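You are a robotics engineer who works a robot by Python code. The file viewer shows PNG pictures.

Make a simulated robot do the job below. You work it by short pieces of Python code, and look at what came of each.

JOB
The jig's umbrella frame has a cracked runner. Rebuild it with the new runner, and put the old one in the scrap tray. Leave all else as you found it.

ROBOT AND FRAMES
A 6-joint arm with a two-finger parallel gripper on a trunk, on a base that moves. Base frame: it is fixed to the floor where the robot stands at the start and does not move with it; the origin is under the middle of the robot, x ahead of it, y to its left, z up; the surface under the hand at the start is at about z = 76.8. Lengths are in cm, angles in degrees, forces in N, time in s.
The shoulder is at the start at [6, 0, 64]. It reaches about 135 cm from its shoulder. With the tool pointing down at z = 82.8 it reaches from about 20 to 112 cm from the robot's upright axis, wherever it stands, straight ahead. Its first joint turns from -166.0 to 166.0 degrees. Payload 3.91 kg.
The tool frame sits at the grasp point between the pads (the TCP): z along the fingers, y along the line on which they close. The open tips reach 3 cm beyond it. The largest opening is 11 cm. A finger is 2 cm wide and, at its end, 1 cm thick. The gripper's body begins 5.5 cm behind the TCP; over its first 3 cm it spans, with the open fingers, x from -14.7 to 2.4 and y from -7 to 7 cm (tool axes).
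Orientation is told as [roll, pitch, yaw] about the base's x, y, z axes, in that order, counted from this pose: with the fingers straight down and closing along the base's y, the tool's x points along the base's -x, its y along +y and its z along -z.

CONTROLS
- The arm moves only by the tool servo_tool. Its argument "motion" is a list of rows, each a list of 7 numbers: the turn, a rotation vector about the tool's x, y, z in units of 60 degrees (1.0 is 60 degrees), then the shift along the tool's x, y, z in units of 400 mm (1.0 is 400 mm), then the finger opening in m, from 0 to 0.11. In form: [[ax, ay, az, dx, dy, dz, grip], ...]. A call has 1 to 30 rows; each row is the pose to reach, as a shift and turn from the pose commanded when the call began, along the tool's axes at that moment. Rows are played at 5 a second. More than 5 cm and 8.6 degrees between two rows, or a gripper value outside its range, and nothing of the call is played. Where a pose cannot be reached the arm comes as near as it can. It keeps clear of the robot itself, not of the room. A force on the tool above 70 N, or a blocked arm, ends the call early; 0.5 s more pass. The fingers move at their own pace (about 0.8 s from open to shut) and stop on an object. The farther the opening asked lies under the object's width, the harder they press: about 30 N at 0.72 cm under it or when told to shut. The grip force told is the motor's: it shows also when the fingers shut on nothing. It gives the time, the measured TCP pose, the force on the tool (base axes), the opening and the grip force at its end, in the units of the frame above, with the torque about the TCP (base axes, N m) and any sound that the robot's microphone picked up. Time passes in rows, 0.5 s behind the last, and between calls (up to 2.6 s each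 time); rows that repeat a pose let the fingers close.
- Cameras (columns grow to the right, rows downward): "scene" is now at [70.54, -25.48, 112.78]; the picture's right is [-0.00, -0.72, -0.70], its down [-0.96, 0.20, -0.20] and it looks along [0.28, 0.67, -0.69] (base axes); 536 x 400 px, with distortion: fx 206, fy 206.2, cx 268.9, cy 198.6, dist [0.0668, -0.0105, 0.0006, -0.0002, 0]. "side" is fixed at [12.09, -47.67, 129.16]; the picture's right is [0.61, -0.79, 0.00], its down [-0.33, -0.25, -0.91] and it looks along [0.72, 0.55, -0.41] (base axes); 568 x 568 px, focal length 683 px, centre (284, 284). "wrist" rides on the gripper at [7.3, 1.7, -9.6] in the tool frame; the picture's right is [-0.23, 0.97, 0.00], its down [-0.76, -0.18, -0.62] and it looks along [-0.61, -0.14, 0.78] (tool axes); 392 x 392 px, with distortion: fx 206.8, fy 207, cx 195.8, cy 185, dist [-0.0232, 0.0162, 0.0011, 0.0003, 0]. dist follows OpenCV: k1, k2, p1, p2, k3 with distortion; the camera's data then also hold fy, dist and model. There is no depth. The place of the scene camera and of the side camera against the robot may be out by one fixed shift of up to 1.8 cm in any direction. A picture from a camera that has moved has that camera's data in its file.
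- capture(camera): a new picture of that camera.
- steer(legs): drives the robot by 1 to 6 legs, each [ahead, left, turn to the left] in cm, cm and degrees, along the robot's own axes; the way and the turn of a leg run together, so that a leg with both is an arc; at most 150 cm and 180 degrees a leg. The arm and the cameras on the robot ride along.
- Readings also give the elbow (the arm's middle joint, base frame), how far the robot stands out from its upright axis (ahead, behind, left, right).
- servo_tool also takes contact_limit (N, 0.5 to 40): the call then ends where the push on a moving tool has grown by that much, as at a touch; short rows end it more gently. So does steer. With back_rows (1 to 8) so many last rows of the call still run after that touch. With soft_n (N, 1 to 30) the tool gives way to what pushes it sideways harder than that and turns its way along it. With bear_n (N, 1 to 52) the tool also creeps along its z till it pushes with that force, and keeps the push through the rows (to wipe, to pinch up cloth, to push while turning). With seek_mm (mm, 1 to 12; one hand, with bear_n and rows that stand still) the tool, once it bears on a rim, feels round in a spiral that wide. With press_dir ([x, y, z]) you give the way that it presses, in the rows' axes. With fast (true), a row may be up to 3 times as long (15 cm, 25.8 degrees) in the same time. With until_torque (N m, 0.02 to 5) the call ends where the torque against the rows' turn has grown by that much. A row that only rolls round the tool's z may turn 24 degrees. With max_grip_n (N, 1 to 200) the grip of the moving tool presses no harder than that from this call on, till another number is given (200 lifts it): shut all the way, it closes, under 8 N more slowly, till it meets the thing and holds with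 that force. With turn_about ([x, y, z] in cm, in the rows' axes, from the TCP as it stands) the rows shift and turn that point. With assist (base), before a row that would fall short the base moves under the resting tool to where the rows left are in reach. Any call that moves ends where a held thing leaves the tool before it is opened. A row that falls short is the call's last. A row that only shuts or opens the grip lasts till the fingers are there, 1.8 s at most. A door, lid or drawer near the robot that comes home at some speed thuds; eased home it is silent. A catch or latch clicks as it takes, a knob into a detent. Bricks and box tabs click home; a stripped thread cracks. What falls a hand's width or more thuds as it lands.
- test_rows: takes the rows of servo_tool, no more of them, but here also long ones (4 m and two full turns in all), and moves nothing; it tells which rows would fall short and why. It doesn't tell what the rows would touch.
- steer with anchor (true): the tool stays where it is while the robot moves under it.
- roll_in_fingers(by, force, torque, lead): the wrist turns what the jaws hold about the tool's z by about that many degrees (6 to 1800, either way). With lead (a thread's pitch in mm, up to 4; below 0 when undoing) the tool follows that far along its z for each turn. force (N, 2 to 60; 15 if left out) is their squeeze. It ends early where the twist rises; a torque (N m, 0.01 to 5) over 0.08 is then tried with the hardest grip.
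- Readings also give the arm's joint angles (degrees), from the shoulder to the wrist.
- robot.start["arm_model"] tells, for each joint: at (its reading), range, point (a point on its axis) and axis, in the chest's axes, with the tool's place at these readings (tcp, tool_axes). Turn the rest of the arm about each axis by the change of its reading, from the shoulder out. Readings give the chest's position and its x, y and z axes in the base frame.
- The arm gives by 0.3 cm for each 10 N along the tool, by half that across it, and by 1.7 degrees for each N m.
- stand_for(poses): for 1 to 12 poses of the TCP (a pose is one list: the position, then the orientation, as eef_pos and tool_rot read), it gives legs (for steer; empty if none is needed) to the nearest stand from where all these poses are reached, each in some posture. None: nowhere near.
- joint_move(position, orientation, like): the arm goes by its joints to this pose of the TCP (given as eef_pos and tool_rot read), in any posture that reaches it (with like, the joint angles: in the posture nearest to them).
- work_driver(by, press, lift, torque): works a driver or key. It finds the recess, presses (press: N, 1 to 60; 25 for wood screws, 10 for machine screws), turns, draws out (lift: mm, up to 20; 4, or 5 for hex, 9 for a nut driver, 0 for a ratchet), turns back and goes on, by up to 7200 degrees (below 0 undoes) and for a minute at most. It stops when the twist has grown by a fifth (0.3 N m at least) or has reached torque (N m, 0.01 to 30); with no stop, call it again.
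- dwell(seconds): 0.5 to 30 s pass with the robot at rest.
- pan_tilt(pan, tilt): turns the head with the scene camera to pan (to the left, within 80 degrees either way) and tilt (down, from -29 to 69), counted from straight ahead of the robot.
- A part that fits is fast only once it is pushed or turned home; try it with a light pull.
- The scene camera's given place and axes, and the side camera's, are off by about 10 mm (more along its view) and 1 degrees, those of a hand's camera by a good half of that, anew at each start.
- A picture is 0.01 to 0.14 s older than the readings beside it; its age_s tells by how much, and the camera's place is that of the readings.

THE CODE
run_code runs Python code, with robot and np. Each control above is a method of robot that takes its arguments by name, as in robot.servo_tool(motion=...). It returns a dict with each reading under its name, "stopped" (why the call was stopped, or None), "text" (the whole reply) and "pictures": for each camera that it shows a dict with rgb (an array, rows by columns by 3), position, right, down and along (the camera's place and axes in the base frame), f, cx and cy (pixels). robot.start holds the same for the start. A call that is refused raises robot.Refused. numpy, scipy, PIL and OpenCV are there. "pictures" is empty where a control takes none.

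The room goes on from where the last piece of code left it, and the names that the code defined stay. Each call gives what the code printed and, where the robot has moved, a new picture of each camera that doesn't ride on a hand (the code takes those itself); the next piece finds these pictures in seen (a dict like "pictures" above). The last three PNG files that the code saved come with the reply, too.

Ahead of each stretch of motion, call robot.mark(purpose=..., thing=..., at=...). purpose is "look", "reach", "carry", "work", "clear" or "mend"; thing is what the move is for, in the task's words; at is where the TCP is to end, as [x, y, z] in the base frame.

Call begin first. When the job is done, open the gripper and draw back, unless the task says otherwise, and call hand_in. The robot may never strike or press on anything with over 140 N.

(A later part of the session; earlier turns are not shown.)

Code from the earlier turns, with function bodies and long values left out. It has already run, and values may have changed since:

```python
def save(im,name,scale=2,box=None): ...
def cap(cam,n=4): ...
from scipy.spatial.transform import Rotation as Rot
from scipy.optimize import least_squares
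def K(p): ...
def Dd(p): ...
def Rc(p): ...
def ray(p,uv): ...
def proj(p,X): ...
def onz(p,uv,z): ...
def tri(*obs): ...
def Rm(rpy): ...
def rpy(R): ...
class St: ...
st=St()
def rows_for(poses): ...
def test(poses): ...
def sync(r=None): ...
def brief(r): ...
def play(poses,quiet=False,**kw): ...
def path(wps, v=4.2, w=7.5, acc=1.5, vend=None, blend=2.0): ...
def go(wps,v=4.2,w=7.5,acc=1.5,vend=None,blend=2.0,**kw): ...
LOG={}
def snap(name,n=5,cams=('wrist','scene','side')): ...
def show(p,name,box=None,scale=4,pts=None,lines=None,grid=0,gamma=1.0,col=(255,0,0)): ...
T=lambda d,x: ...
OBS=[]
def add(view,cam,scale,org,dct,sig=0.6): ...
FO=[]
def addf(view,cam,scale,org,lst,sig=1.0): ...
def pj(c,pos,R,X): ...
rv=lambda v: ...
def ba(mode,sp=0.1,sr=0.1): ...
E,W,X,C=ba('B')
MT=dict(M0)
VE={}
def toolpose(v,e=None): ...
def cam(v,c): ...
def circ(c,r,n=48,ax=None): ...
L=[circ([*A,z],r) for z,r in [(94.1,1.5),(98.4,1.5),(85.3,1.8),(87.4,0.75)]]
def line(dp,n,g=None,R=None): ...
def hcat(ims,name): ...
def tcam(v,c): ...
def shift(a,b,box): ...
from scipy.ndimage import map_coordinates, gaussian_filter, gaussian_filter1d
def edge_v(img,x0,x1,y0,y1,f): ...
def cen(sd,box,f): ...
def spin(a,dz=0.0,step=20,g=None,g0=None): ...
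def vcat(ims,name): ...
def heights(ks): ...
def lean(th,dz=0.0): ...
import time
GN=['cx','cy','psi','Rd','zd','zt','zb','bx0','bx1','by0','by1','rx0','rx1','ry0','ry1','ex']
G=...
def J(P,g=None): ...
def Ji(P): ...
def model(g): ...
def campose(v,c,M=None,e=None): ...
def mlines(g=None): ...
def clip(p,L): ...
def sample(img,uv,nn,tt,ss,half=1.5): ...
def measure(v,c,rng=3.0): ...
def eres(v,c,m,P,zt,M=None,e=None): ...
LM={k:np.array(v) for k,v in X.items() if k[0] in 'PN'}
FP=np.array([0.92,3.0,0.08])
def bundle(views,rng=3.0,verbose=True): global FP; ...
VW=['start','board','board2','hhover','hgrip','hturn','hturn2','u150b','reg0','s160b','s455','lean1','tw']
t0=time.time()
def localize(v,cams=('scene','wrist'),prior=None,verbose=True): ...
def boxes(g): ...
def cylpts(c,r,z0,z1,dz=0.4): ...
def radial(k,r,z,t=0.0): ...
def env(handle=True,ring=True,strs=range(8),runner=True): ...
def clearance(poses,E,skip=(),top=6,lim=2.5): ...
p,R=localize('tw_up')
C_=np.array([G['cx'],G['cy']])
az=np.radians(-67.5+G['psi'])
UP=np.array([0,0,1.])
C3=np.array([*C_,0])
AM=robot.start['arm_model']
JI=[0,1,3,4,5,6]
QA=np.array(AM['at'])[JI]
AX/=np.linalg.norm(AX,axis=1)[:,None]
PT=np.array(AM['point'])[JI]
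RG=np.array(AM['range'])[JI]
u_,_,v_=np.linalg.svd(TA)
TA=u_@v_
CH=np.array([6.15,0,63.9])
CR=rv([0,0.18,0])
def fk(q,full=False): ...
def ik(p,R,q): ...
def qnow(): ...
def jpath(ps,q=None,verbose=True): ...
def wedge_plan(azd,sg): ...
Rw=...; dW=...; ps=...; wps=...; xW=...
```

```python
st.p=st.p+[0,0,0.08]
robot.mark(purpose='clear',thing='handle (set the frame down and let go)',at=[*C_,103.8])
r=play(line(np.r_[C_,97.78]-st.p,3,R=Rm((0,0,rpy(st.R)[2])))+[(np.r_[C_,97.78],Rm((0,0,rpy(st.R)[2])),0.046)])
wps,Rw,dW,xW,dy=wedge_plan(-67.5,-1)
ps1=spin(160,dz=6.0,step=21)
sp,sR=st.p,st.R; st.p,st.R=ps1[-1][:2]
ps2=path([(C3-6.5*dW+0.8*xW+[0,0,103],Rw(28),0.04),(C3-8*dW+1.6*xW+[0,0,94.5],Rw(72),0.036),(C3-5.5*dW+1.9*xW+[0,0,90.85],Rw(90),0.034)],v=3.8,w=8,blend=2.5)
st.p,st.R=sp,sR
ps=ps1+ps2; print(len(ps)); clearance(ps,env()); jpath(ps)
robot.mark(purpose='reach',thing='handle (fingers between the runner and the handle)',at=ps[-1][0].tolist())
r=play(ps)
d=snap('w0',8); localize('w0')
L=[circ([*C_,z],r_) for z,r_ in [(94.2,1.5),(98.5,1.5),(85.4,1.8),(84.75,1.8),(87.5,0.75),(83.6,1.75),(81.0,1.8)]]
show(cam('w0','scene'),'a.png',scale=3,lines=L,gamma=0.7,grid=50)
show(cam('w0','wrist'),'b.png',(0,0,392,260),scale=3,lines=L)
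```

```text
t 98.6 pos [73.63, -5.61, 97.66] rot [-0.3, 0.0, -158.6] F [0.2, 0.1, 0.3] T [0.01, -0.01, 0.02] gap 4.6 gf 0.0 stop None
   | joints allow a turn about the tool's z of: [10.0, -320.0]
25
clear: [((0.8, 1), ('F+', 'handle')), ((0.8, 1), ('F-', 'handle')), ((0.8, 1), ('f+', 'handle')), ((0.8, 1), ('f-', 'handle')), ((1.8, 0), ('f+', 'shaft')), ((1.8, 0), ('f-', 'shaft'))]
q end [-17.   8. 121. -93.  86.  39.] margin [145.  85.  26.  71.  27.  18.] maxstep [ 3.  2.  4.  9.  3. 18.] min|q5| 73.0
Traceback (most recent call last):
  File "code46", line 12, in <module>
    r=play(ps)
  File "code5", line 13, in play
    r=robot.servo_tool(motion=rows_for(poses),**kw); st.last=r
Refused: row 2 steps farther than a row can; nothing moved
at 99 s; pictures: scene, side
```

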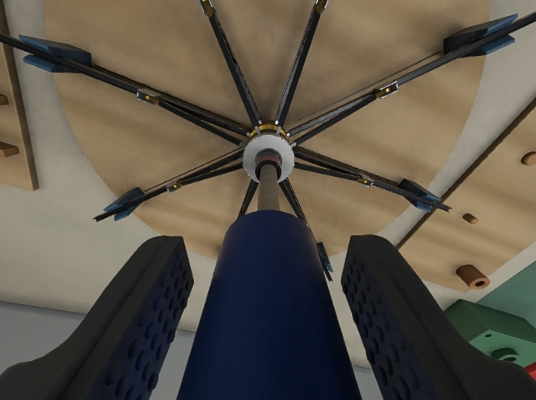

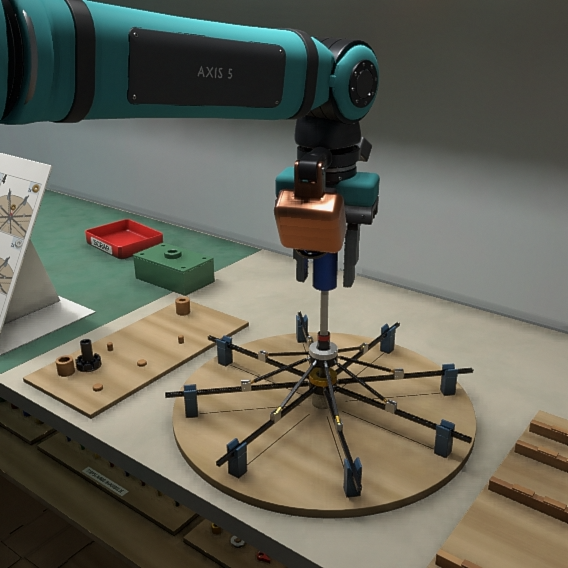

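```python
y0=rpy(st.R)[2]; dy=(rpy(Rw(0))[2]-y0)%360
Ry=lambda t,phi:Rw(phi)@rv([0,0,dy*(1-t)])
wps=[(C3+[0,0,103.8],Ry(0.4,0),0.046),(C3-3*dW+[0,0,104.2],Ry(0.72,14),0.044),(C3-7*dW+0.8*xW+[0,0,101.5],Ry(0.93,42),0.04),(C3-8*dW+1.6*xW+[0,0,94.5],Rw(74),0.036),(C3-5.5*dW+1.9*xW+[0,0,90.85],Rw(90),0.034)]
ps=path(wps,v=4.2,w=8.4,acc=2.0,blend=2.5); print(len(ps)); clearance(ps,env()); jpath(ps)
r=go(wps,v=4.2,w=8.4,acc=2.0,blend=2.5)
d=snap('w0',8); localize('w0')
L=[circ([*C_,z],r_) for z,r_ in [(94.2,1.5),(98.5,1.5),(85.4,1.8),(84.75,1.8),(87.5,0.75),(83.6,1.75),(81.0,1.8)]]
show(cam('w0','scene'),'a.png',scale=3,lines=L,gamma=0.7,grid=50)
show(cam('w0','wrist'),'b.png',(0,0,392,260),scale=3,lines=L)
```

```text
30
clear: [((0.8, 0), ('F+', 'handle')), ((0.8, 0), ('F-', 'handle')), ((0.8, 0), ('f+', 'handle')), ((0.8, 0), ('f-', 'handle')), ((1.8, 0), ('f+', 'shaft')), ((1.8, 0), ('f-', 'shaft'))]
q end [-17.   8. 121. -93.  86.  39.] margin [145.  85.  26.  71.  27.  18.] maxstep [2. 2. 4. 8. 3. 8.] min|q5| 74.0
t 105.6 pos [69.77, -1.21, 90.86] rot [-89.7, 0.1, 22.9] F [0.0, -0.7, -1.3] T [-0.02, 0.0, -0.01] gap 3.41 gf 0.2 stop None
   | joints allow a turn about the tool's z of: [130.0, -210.0]
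loc w0 e [-0.014  0.023 -0.03   0.054 -0.078  0.07 ] sd [0.053 0.055 0.028 0.044 0.052 0.069] [('scene', 61, 0.16), ('wrist', 3, 0.09)] 
   true [69.756 -1.187 90.83 ] [-89.681   0.007  22.97 ] cmd [69.825 -1.224 90.85 ] [-90.      0.     22.979]
at 106 s; pictures: scene, side, a.png, b.png
```

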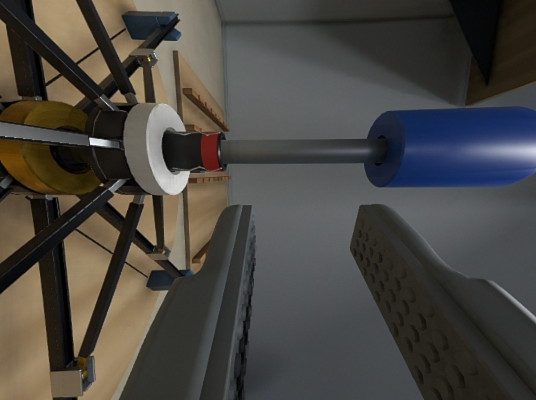

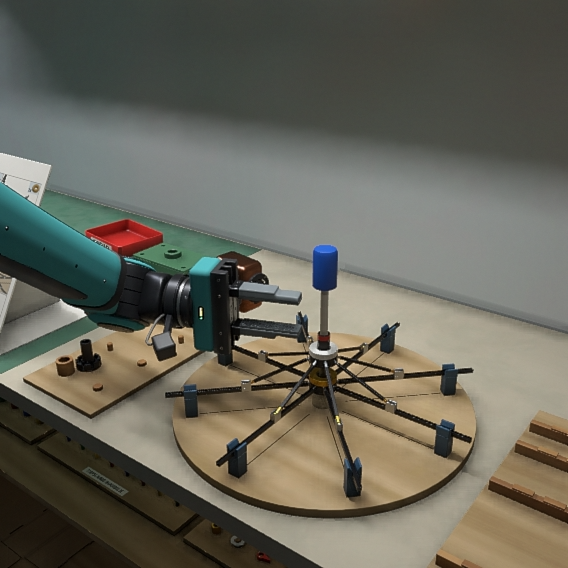

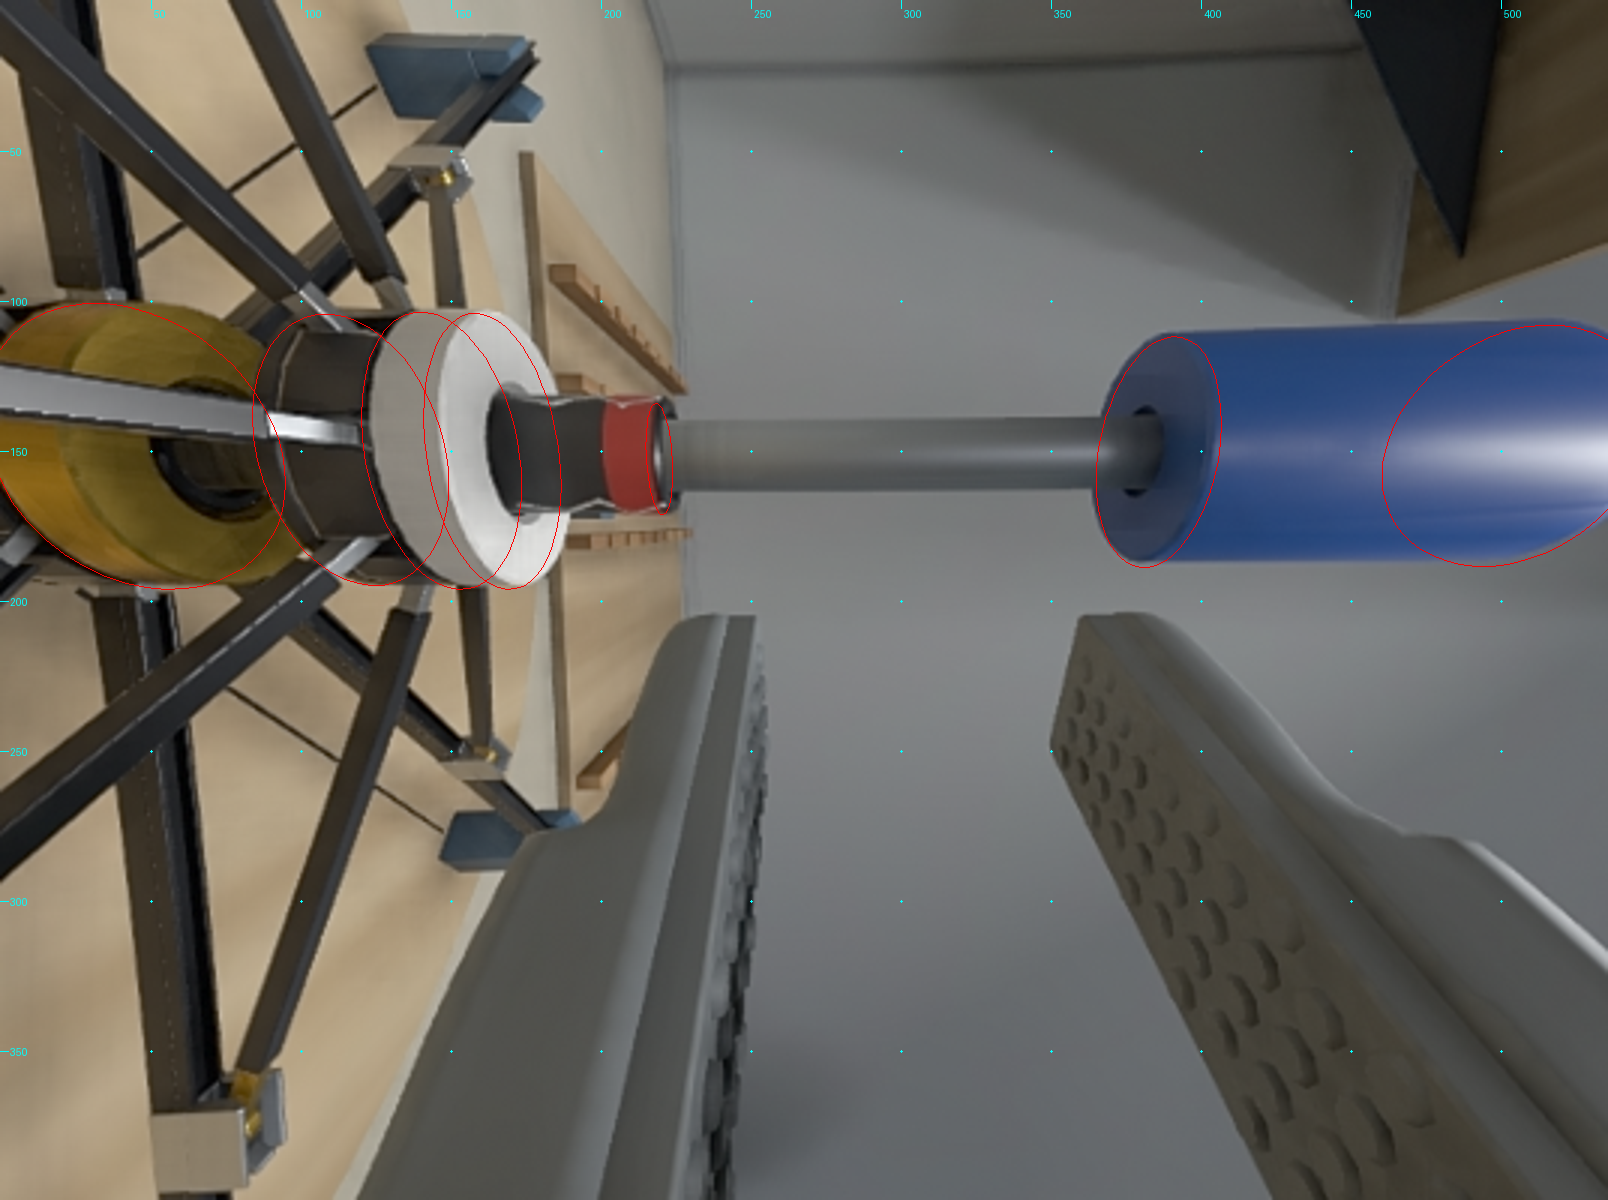

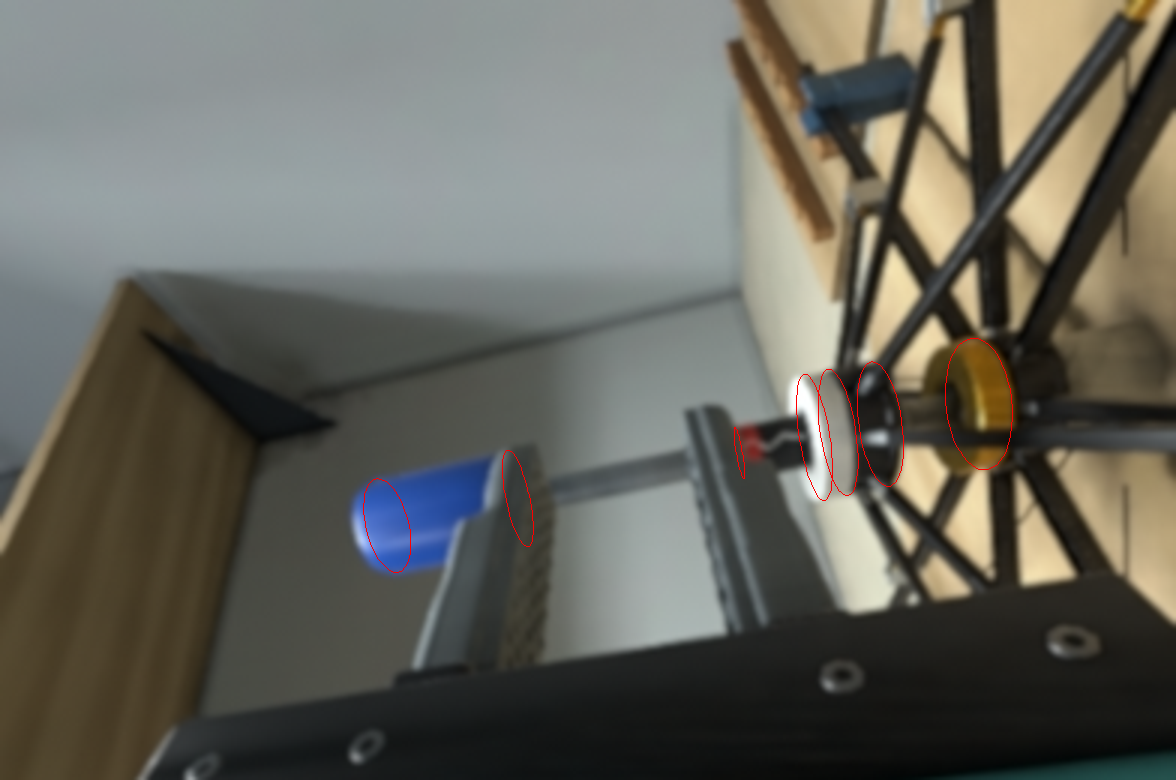

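```python
q=cam('w0','scene')
show(q,None,(0,85,240,215),6.5,gamma=0.6).rotate(90,expand=True).save('a.png')
hcat([show(q,None,(350,100,430,200),8,gamma=0.6,grid=10),show(q,None,(190,120,270,220),8,gamma=0.6,grid=10)],'b.png')
hcat([show(q,None,(40,330,110,400),10,gamma=0.6).rotate(90),show(q,None,(115,30,175,90),10,gamma=0.6).rotate(90)],'c.png')
```

```text
at 106 s; pictures: a.png, b.png, c.png
```

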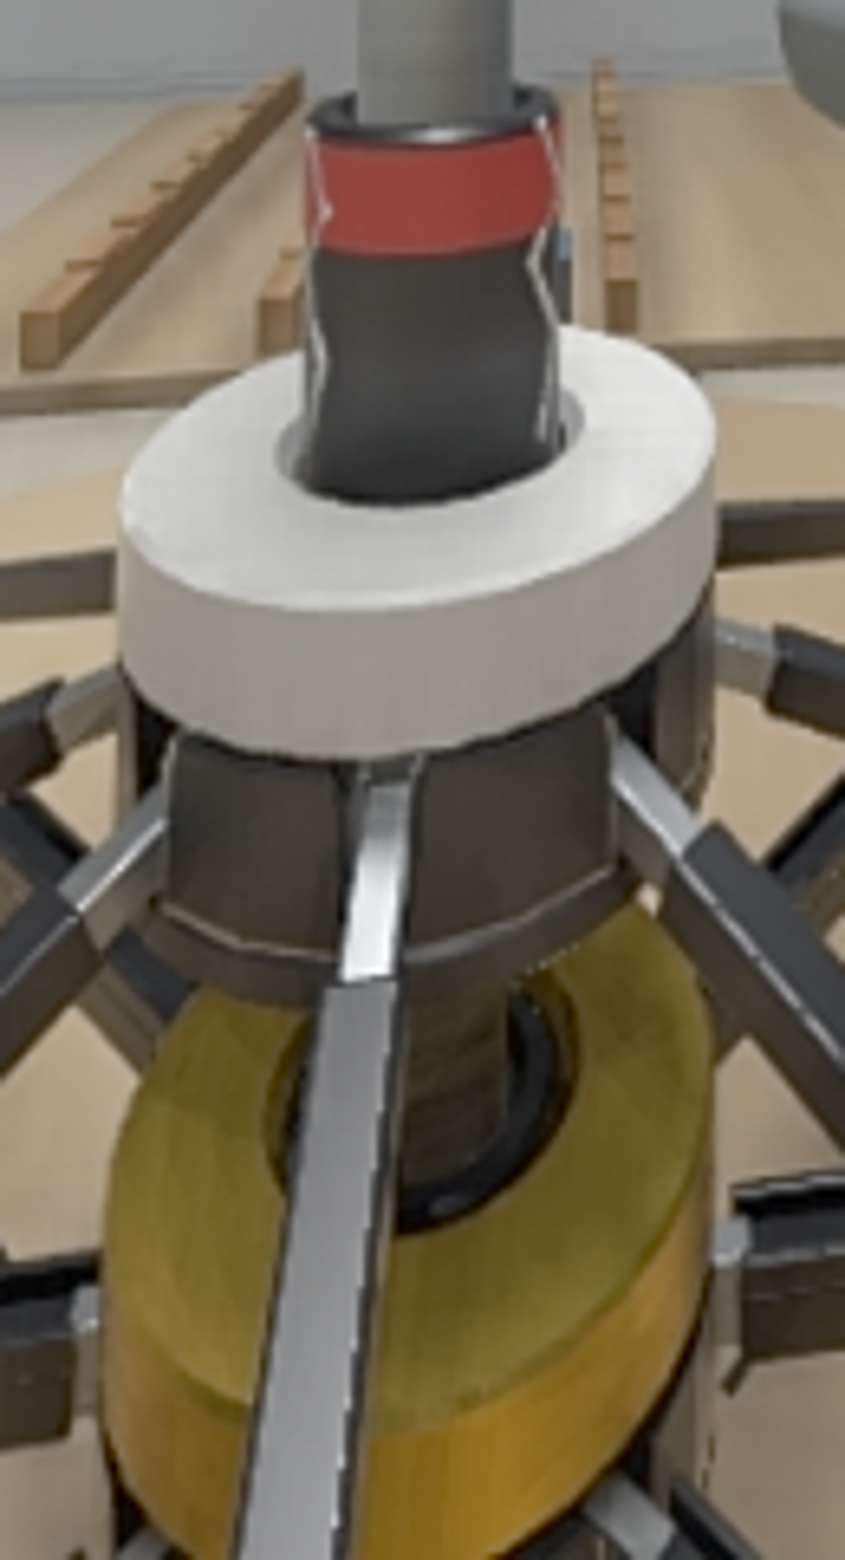

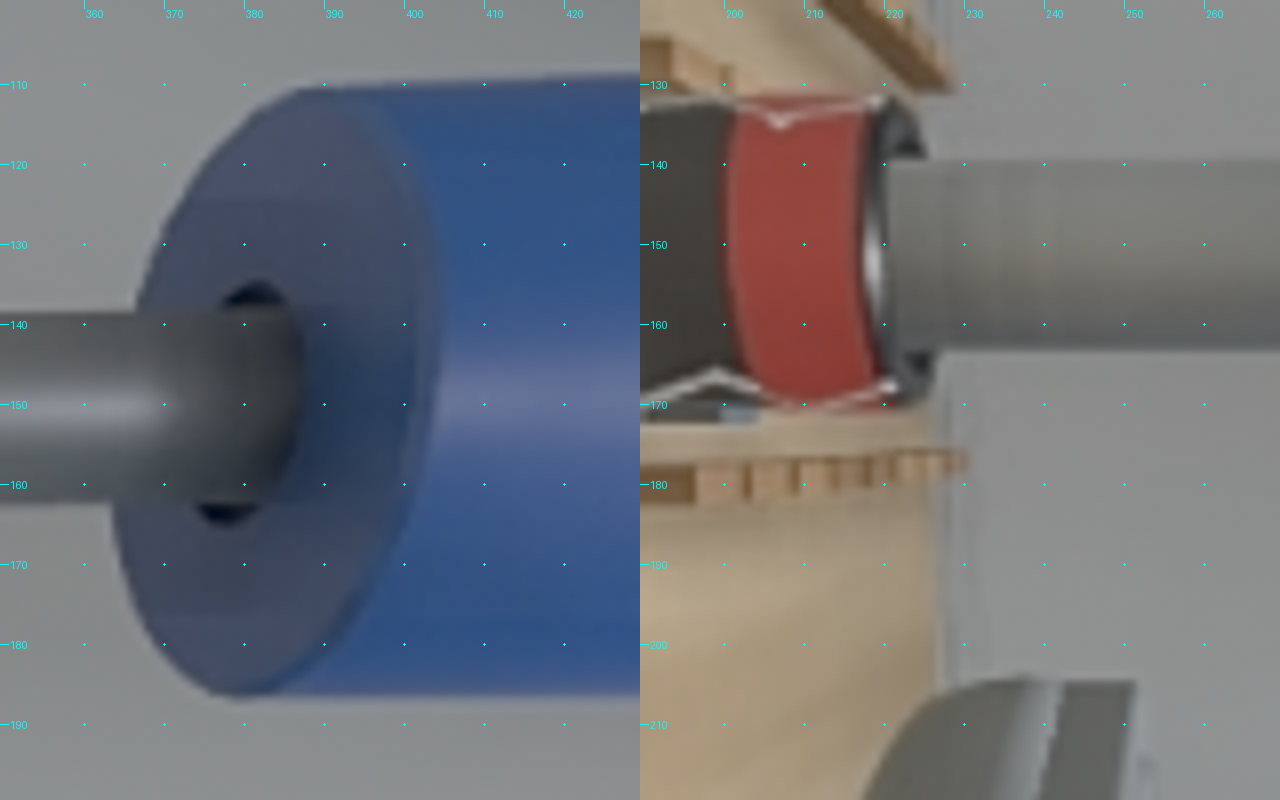

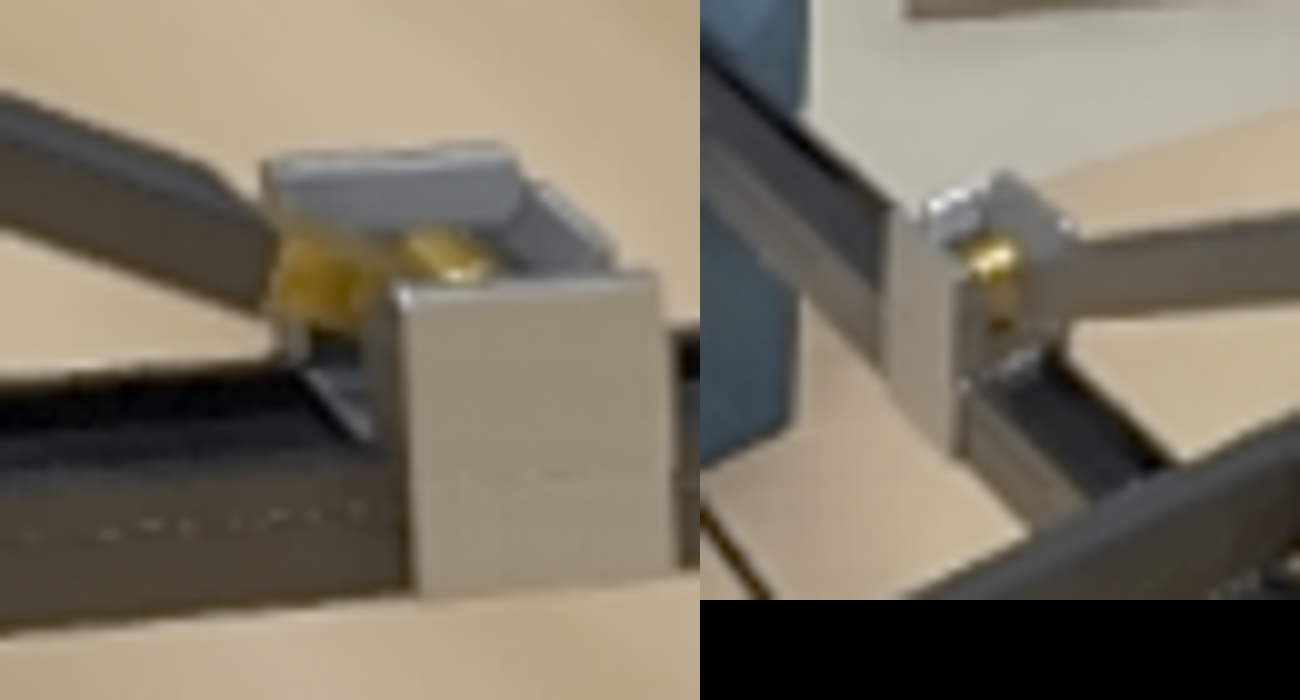

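```python
def bar_center(q,uv,nn,half=20,col=None):
    uv=np.array(uv,float); nn=np.array(nn,float); nn/=np.linalg.norm(nn); ss=np.arange(-half,half+.01,0.25)
    pr=sample(q['rgb'],uv[None],nn[None],np.array([[-nn[1],nn[0]]]),ss,3)[0]; g=np.linalg.norm(gaussian_filter1d(pr,3,axis=0,order=1),axis=1)
    n=len(ss)//2; i=g[:n-4].argmax(); j=n+4+g[n+4:].argmax(); return uv+nn*(ss[i]+ss[j])/2, ss[j]-ss[i]
def plane(q,a,b):
    o,d1=ray(q,a); _,d2=ray(q,b); n=np.cross(d1,d2); n/=np.linalg.norm(n); return n,n@o
def axis_at(pls,z):
    M=np.array([n[:2] for n,_ in pls]); return np.linalg.lstsq(M,np.array([c-n[2]*z for n,c in pls]),rcond=None)[0]
qs,qw=cam('w0','scene'),cam('w0','wrist')
a=[bar_center(qs,(u,151),(0,1),17) for u in (260,350)]; b=[bar_center(qw,uv,(0.2,1),9) for uv in ((190,162),(224,155))]; print(a,b)
pls=[plane(qs,a[0][0],a[1][0]),plane(qw,b[0][0],b[1][0])]
for z in (87.6,91,94.2): print(z,axis_at(pls,z)-C_)
SH=np.r_[axis_at(pls,90.9),90.9]; p,R=toolpose('w0'); print(R.T@(SH-p))
hcat([show(qs,None,(190,120,270,180),8,gamma=0.6,grid=10,lines=[circ([*SH[:2],87.6],0.78)]),show(qs,None,(350,100,430,200),8,gamma=0.6,grid=10,lines=[circ([*SH[:2],94.15],1.5)])],'b.png')
```

```text
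[(array([260. , 151.5]), np.float64(24.0)), (array([350.   , 150.625]), np.float64(24.25))] [(array([190.123, 162.613]), np.float64(10.25)), (array([224.074, 155.368]), np.float64(10.25))]
87.6 [ 0.06  -0.034]
91 [ 0.067 -0.006]
94.2 [0.073 0.021]
[-2.008 -0.101  5.593]
at 106 s; pictures: b.png
```

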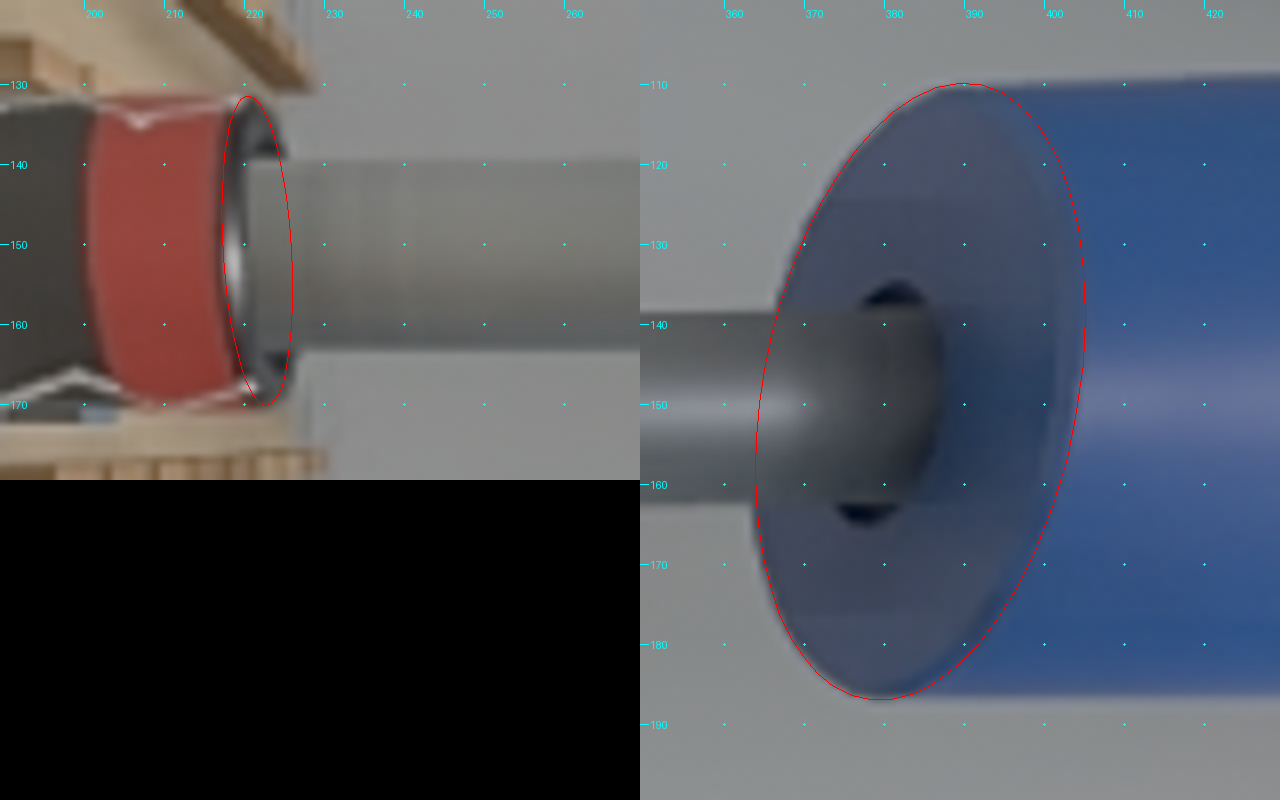

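```python
st.p,st.R=toolpose('w0')
RW=Rw(90); pW=np.r_[SH[:2],90.9]-RW@np.array([-1.47,0,2.0])
r=go([(pW+0.25*xW-0.4*dW,RW,0.038),(pW,RW,0.04)],v=1.5,acc=0.6,contact_limit=4)
d=snap('w1',6); localize('w1')
show(cam('w1','scene'),'a.png',scale=3,gamma=0.7,grid=50)
show(cam('w1','wrist'),'b.png',(100,90,350,240),scale=5)
show(d['side'],'c.png',(270,260,370,390),7)
```

```text
t 107.9 pos [71.65, -4.35, 90.93] rot [-90.0, 0.2, 22.7] F [0.1, -0.1, -0.1] T [-0.04, 0.02, -0.03] gap 4.24 gf 0.3 stop None
   | joints allow a turn about the tool's z of: [130.0, -210.0]
loc w1 e [ 0.052  0.076 -0.013 -0.163 -0.235  0.204] sd [0.063 0.064 0.039 0.068 0.065 0.087] [('scene', 52, 0.13), ('wrist', 10, 0.21)] 
   true [71.702 -4.274 90.917] [-90.241   0.047  22.903] cmd [71.654 -4.285 90.9  ] [-90.      0.     22.979]
at 108 s; pictures: scene, side, a.png, b.png, c.png
```

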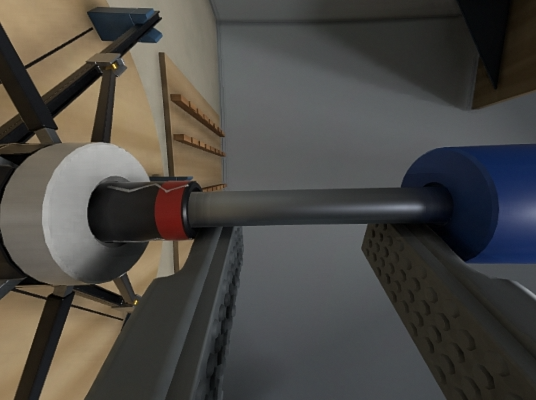

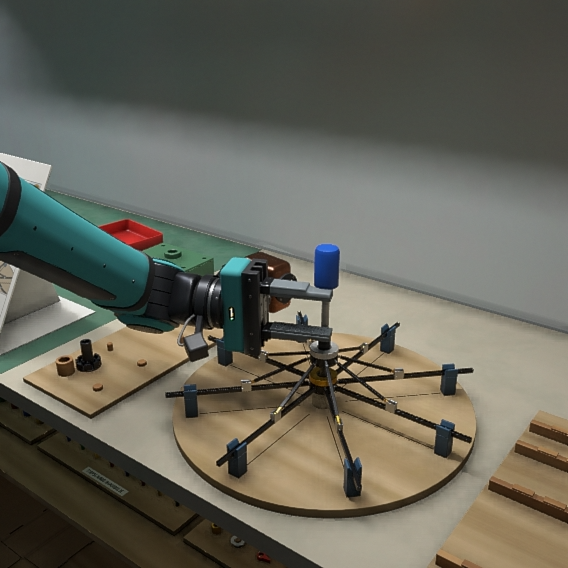

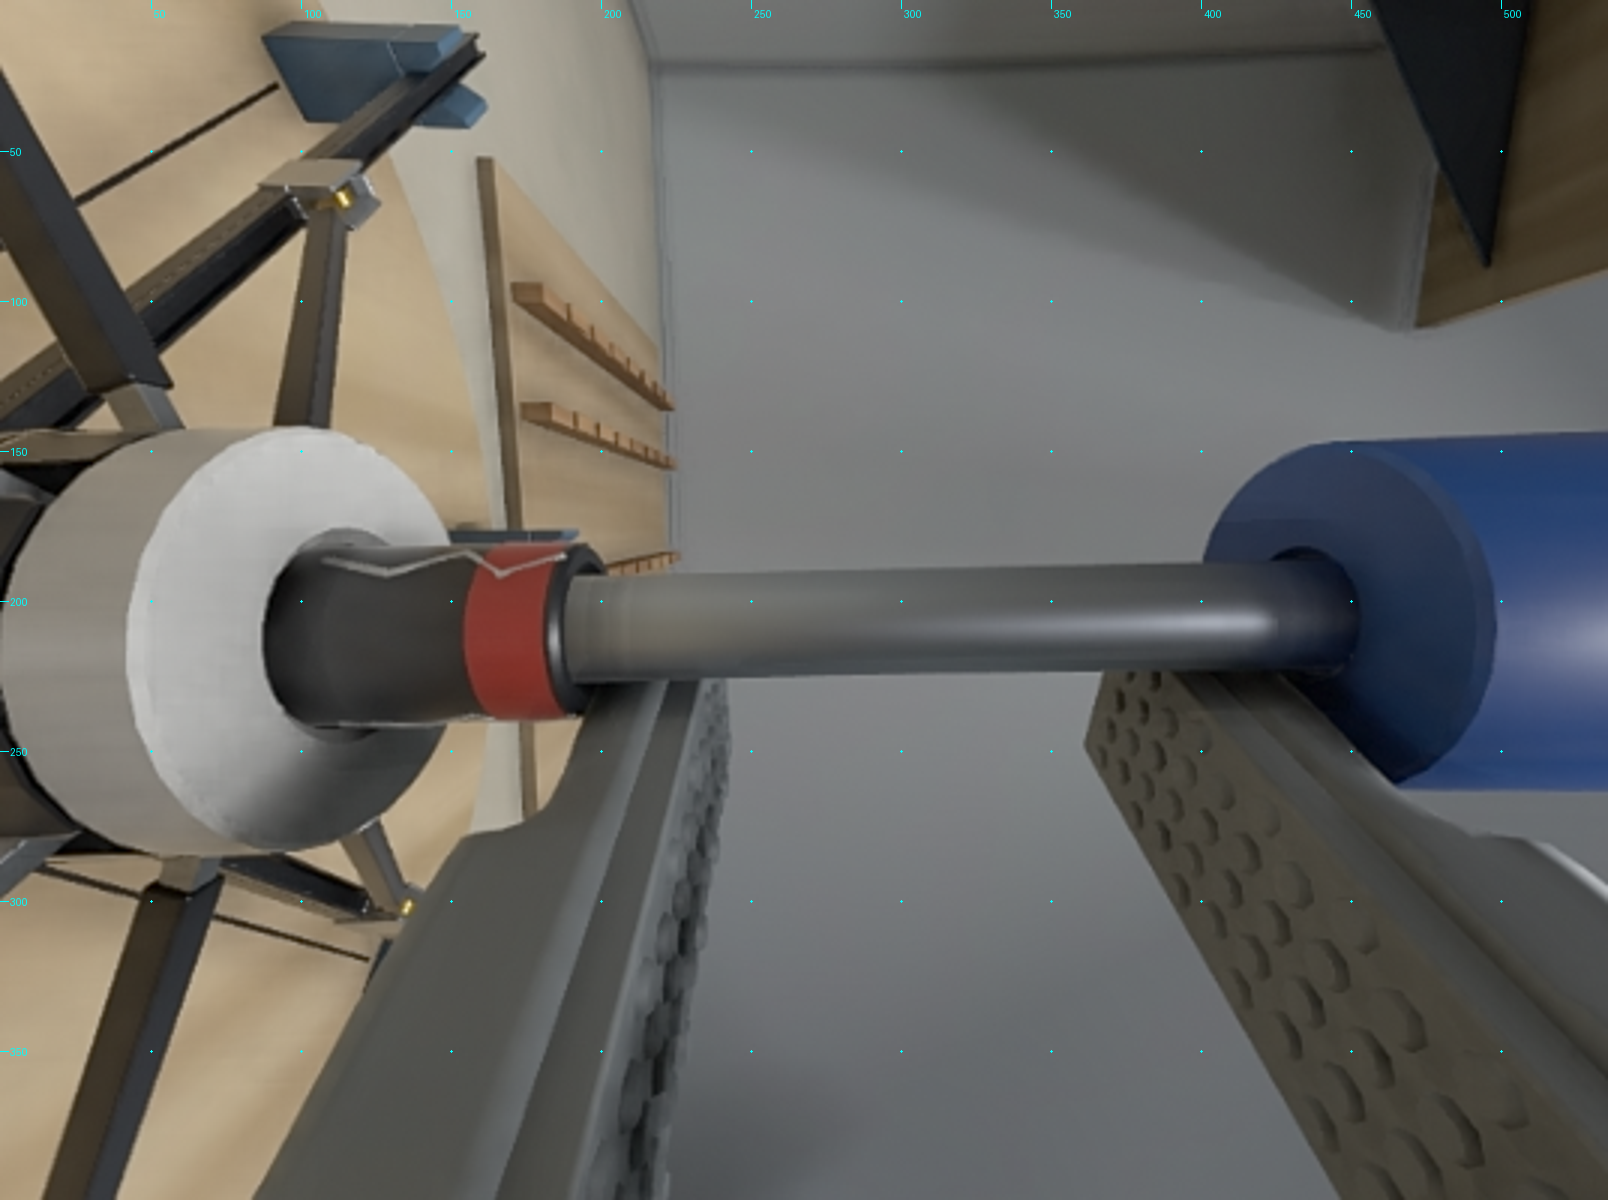

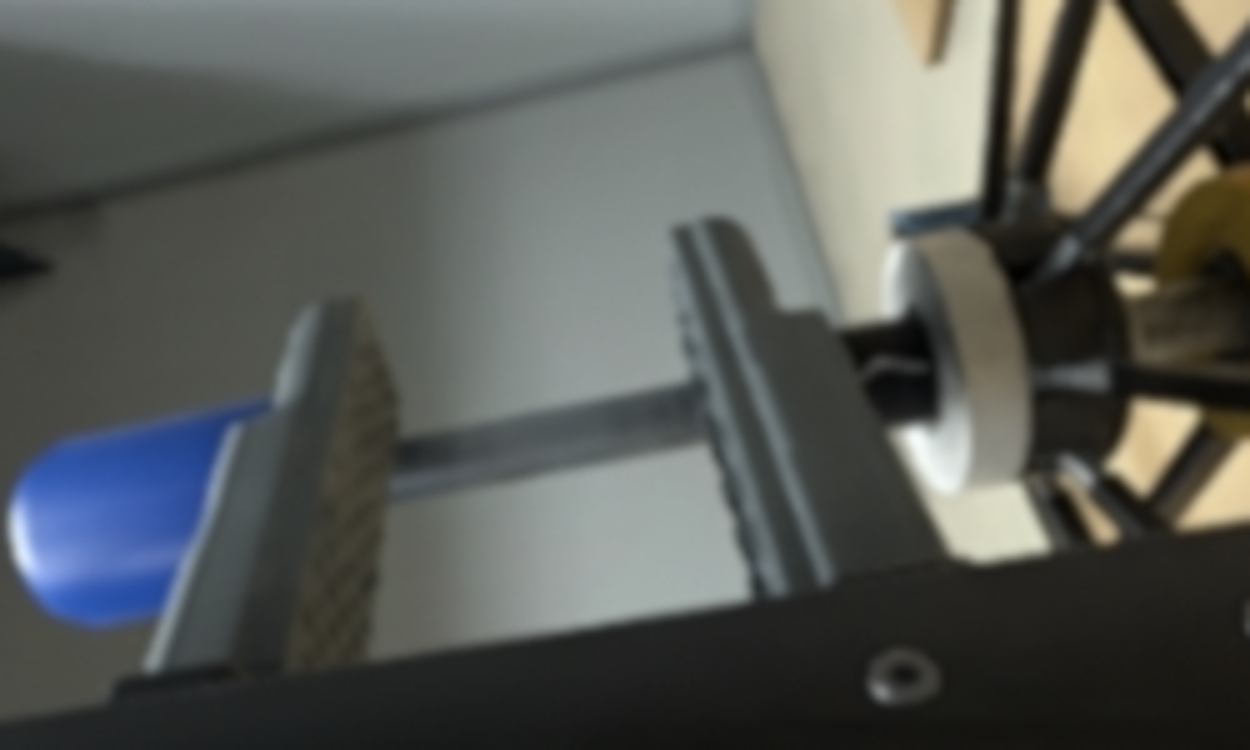

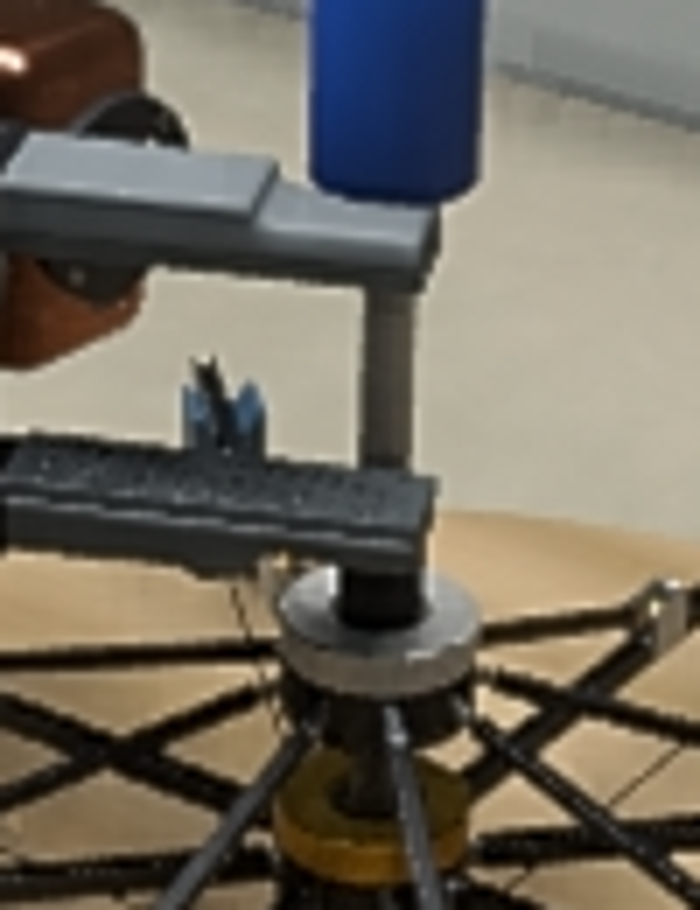

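```python
qs,qw=cam('w1','scene'),cam('w1','wrist')
a=[bar_center(qs,(u,207),(0,1),24) for u in (250,350)]; b=[bar_center(qw,uv,(0.2,1),10) for uv in ((190,181.5),(228,173.5))]; print(a,b)
pls=[plane(qs,a[0][0],a[1][0]),plane(qw,b[0][0],b[1][0])]; p,R=toolpose('w1')
for z in (87.6,91,94.2): s_=np.r_[axis_at(pls,z),z]; print(z,s_[:2]-C_,R.T@(s_-p))
g=LOG['w1']['gap']/2
Ls=[p+np.array([(x,sy*(g+t),z) for z in np.linspace(0,3,4)])@R.T for sy in(1,-1) for t in (0,1) for x in(-1,)]
s1=np.r_[axis_at(pls,87.6),87.6]; s2=np.r_[axis_at(pls,94.15),94.15]
show(qs,'a.png',(130,130,520,300),4,gamma=0.6,lines=Ls+[circ(s1,0.78),circ(s2,1.5)])
```

```text
[(array([250.   , 207.875]), np.float64(35.25)), (array([350.  , 205.75]), np.float64(35.5))] [(array([190.074, 181.868]), np.float64(12.25)), (array([228.147, 174.235]), np.float64(12.5))]
87.6 [0.091 0.029] [-1.462  3.324  1.952]
91 [0.155 0.049] [-1.526 -0.076  1.973]
94.2 [0.216 0.068] [-1.587 -3.276  1.992]
at 108 s; pictures: a.png
```

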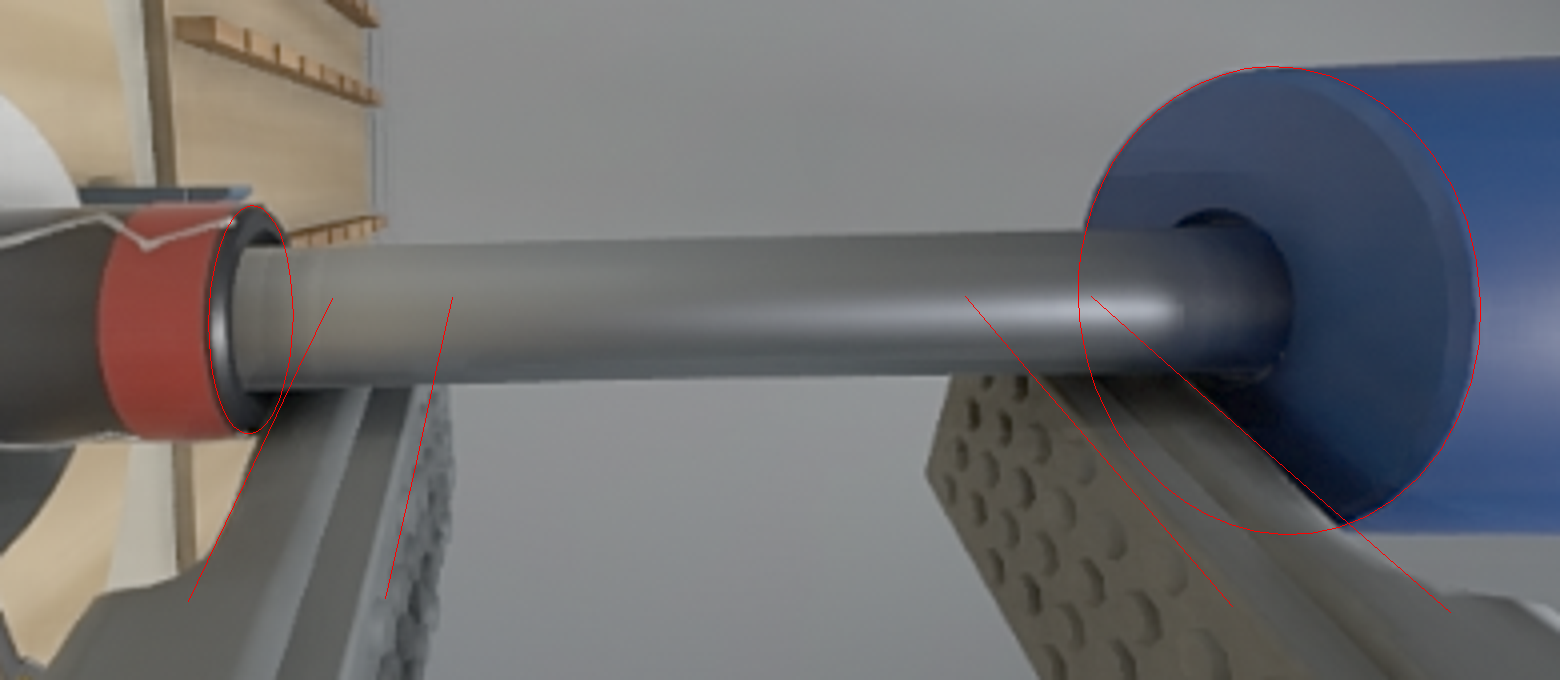

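```python
robot.mark(purpose='work',thing='handle (pry it up from the runner)',at=st.p.tolist())
for g in (0.0475,0.0510,0.0545):
    r=play([(st.p,st.R,g)]*2)
    if 'heard' in r['text']: break
d=snap('w2',6)
show(cam('w2','scene'),'a.png',scale=3,gamma=0.7,grid=50)
hcat([show(LOG[k]['side'],None,(270,235,370,400),5) for k in ('w1','w2')],'c.png')
```

```text
t 108.7 pos [71.79, -4.24, 91.12] rot [-90.4, 0.2, 22.6] F [-1.6, -0.1, 5.4] T [-0.07, -0.06, -0.03] gap 4.65 gf 0.1 stop None
   | mean force: [-1.09, 0.15, 3.47]
   | joints allow a turn about the tool's z of: [130.0, -210.0]
   | heard: pop
at 109 s; pictures: scene, side, a.png, c.png
```

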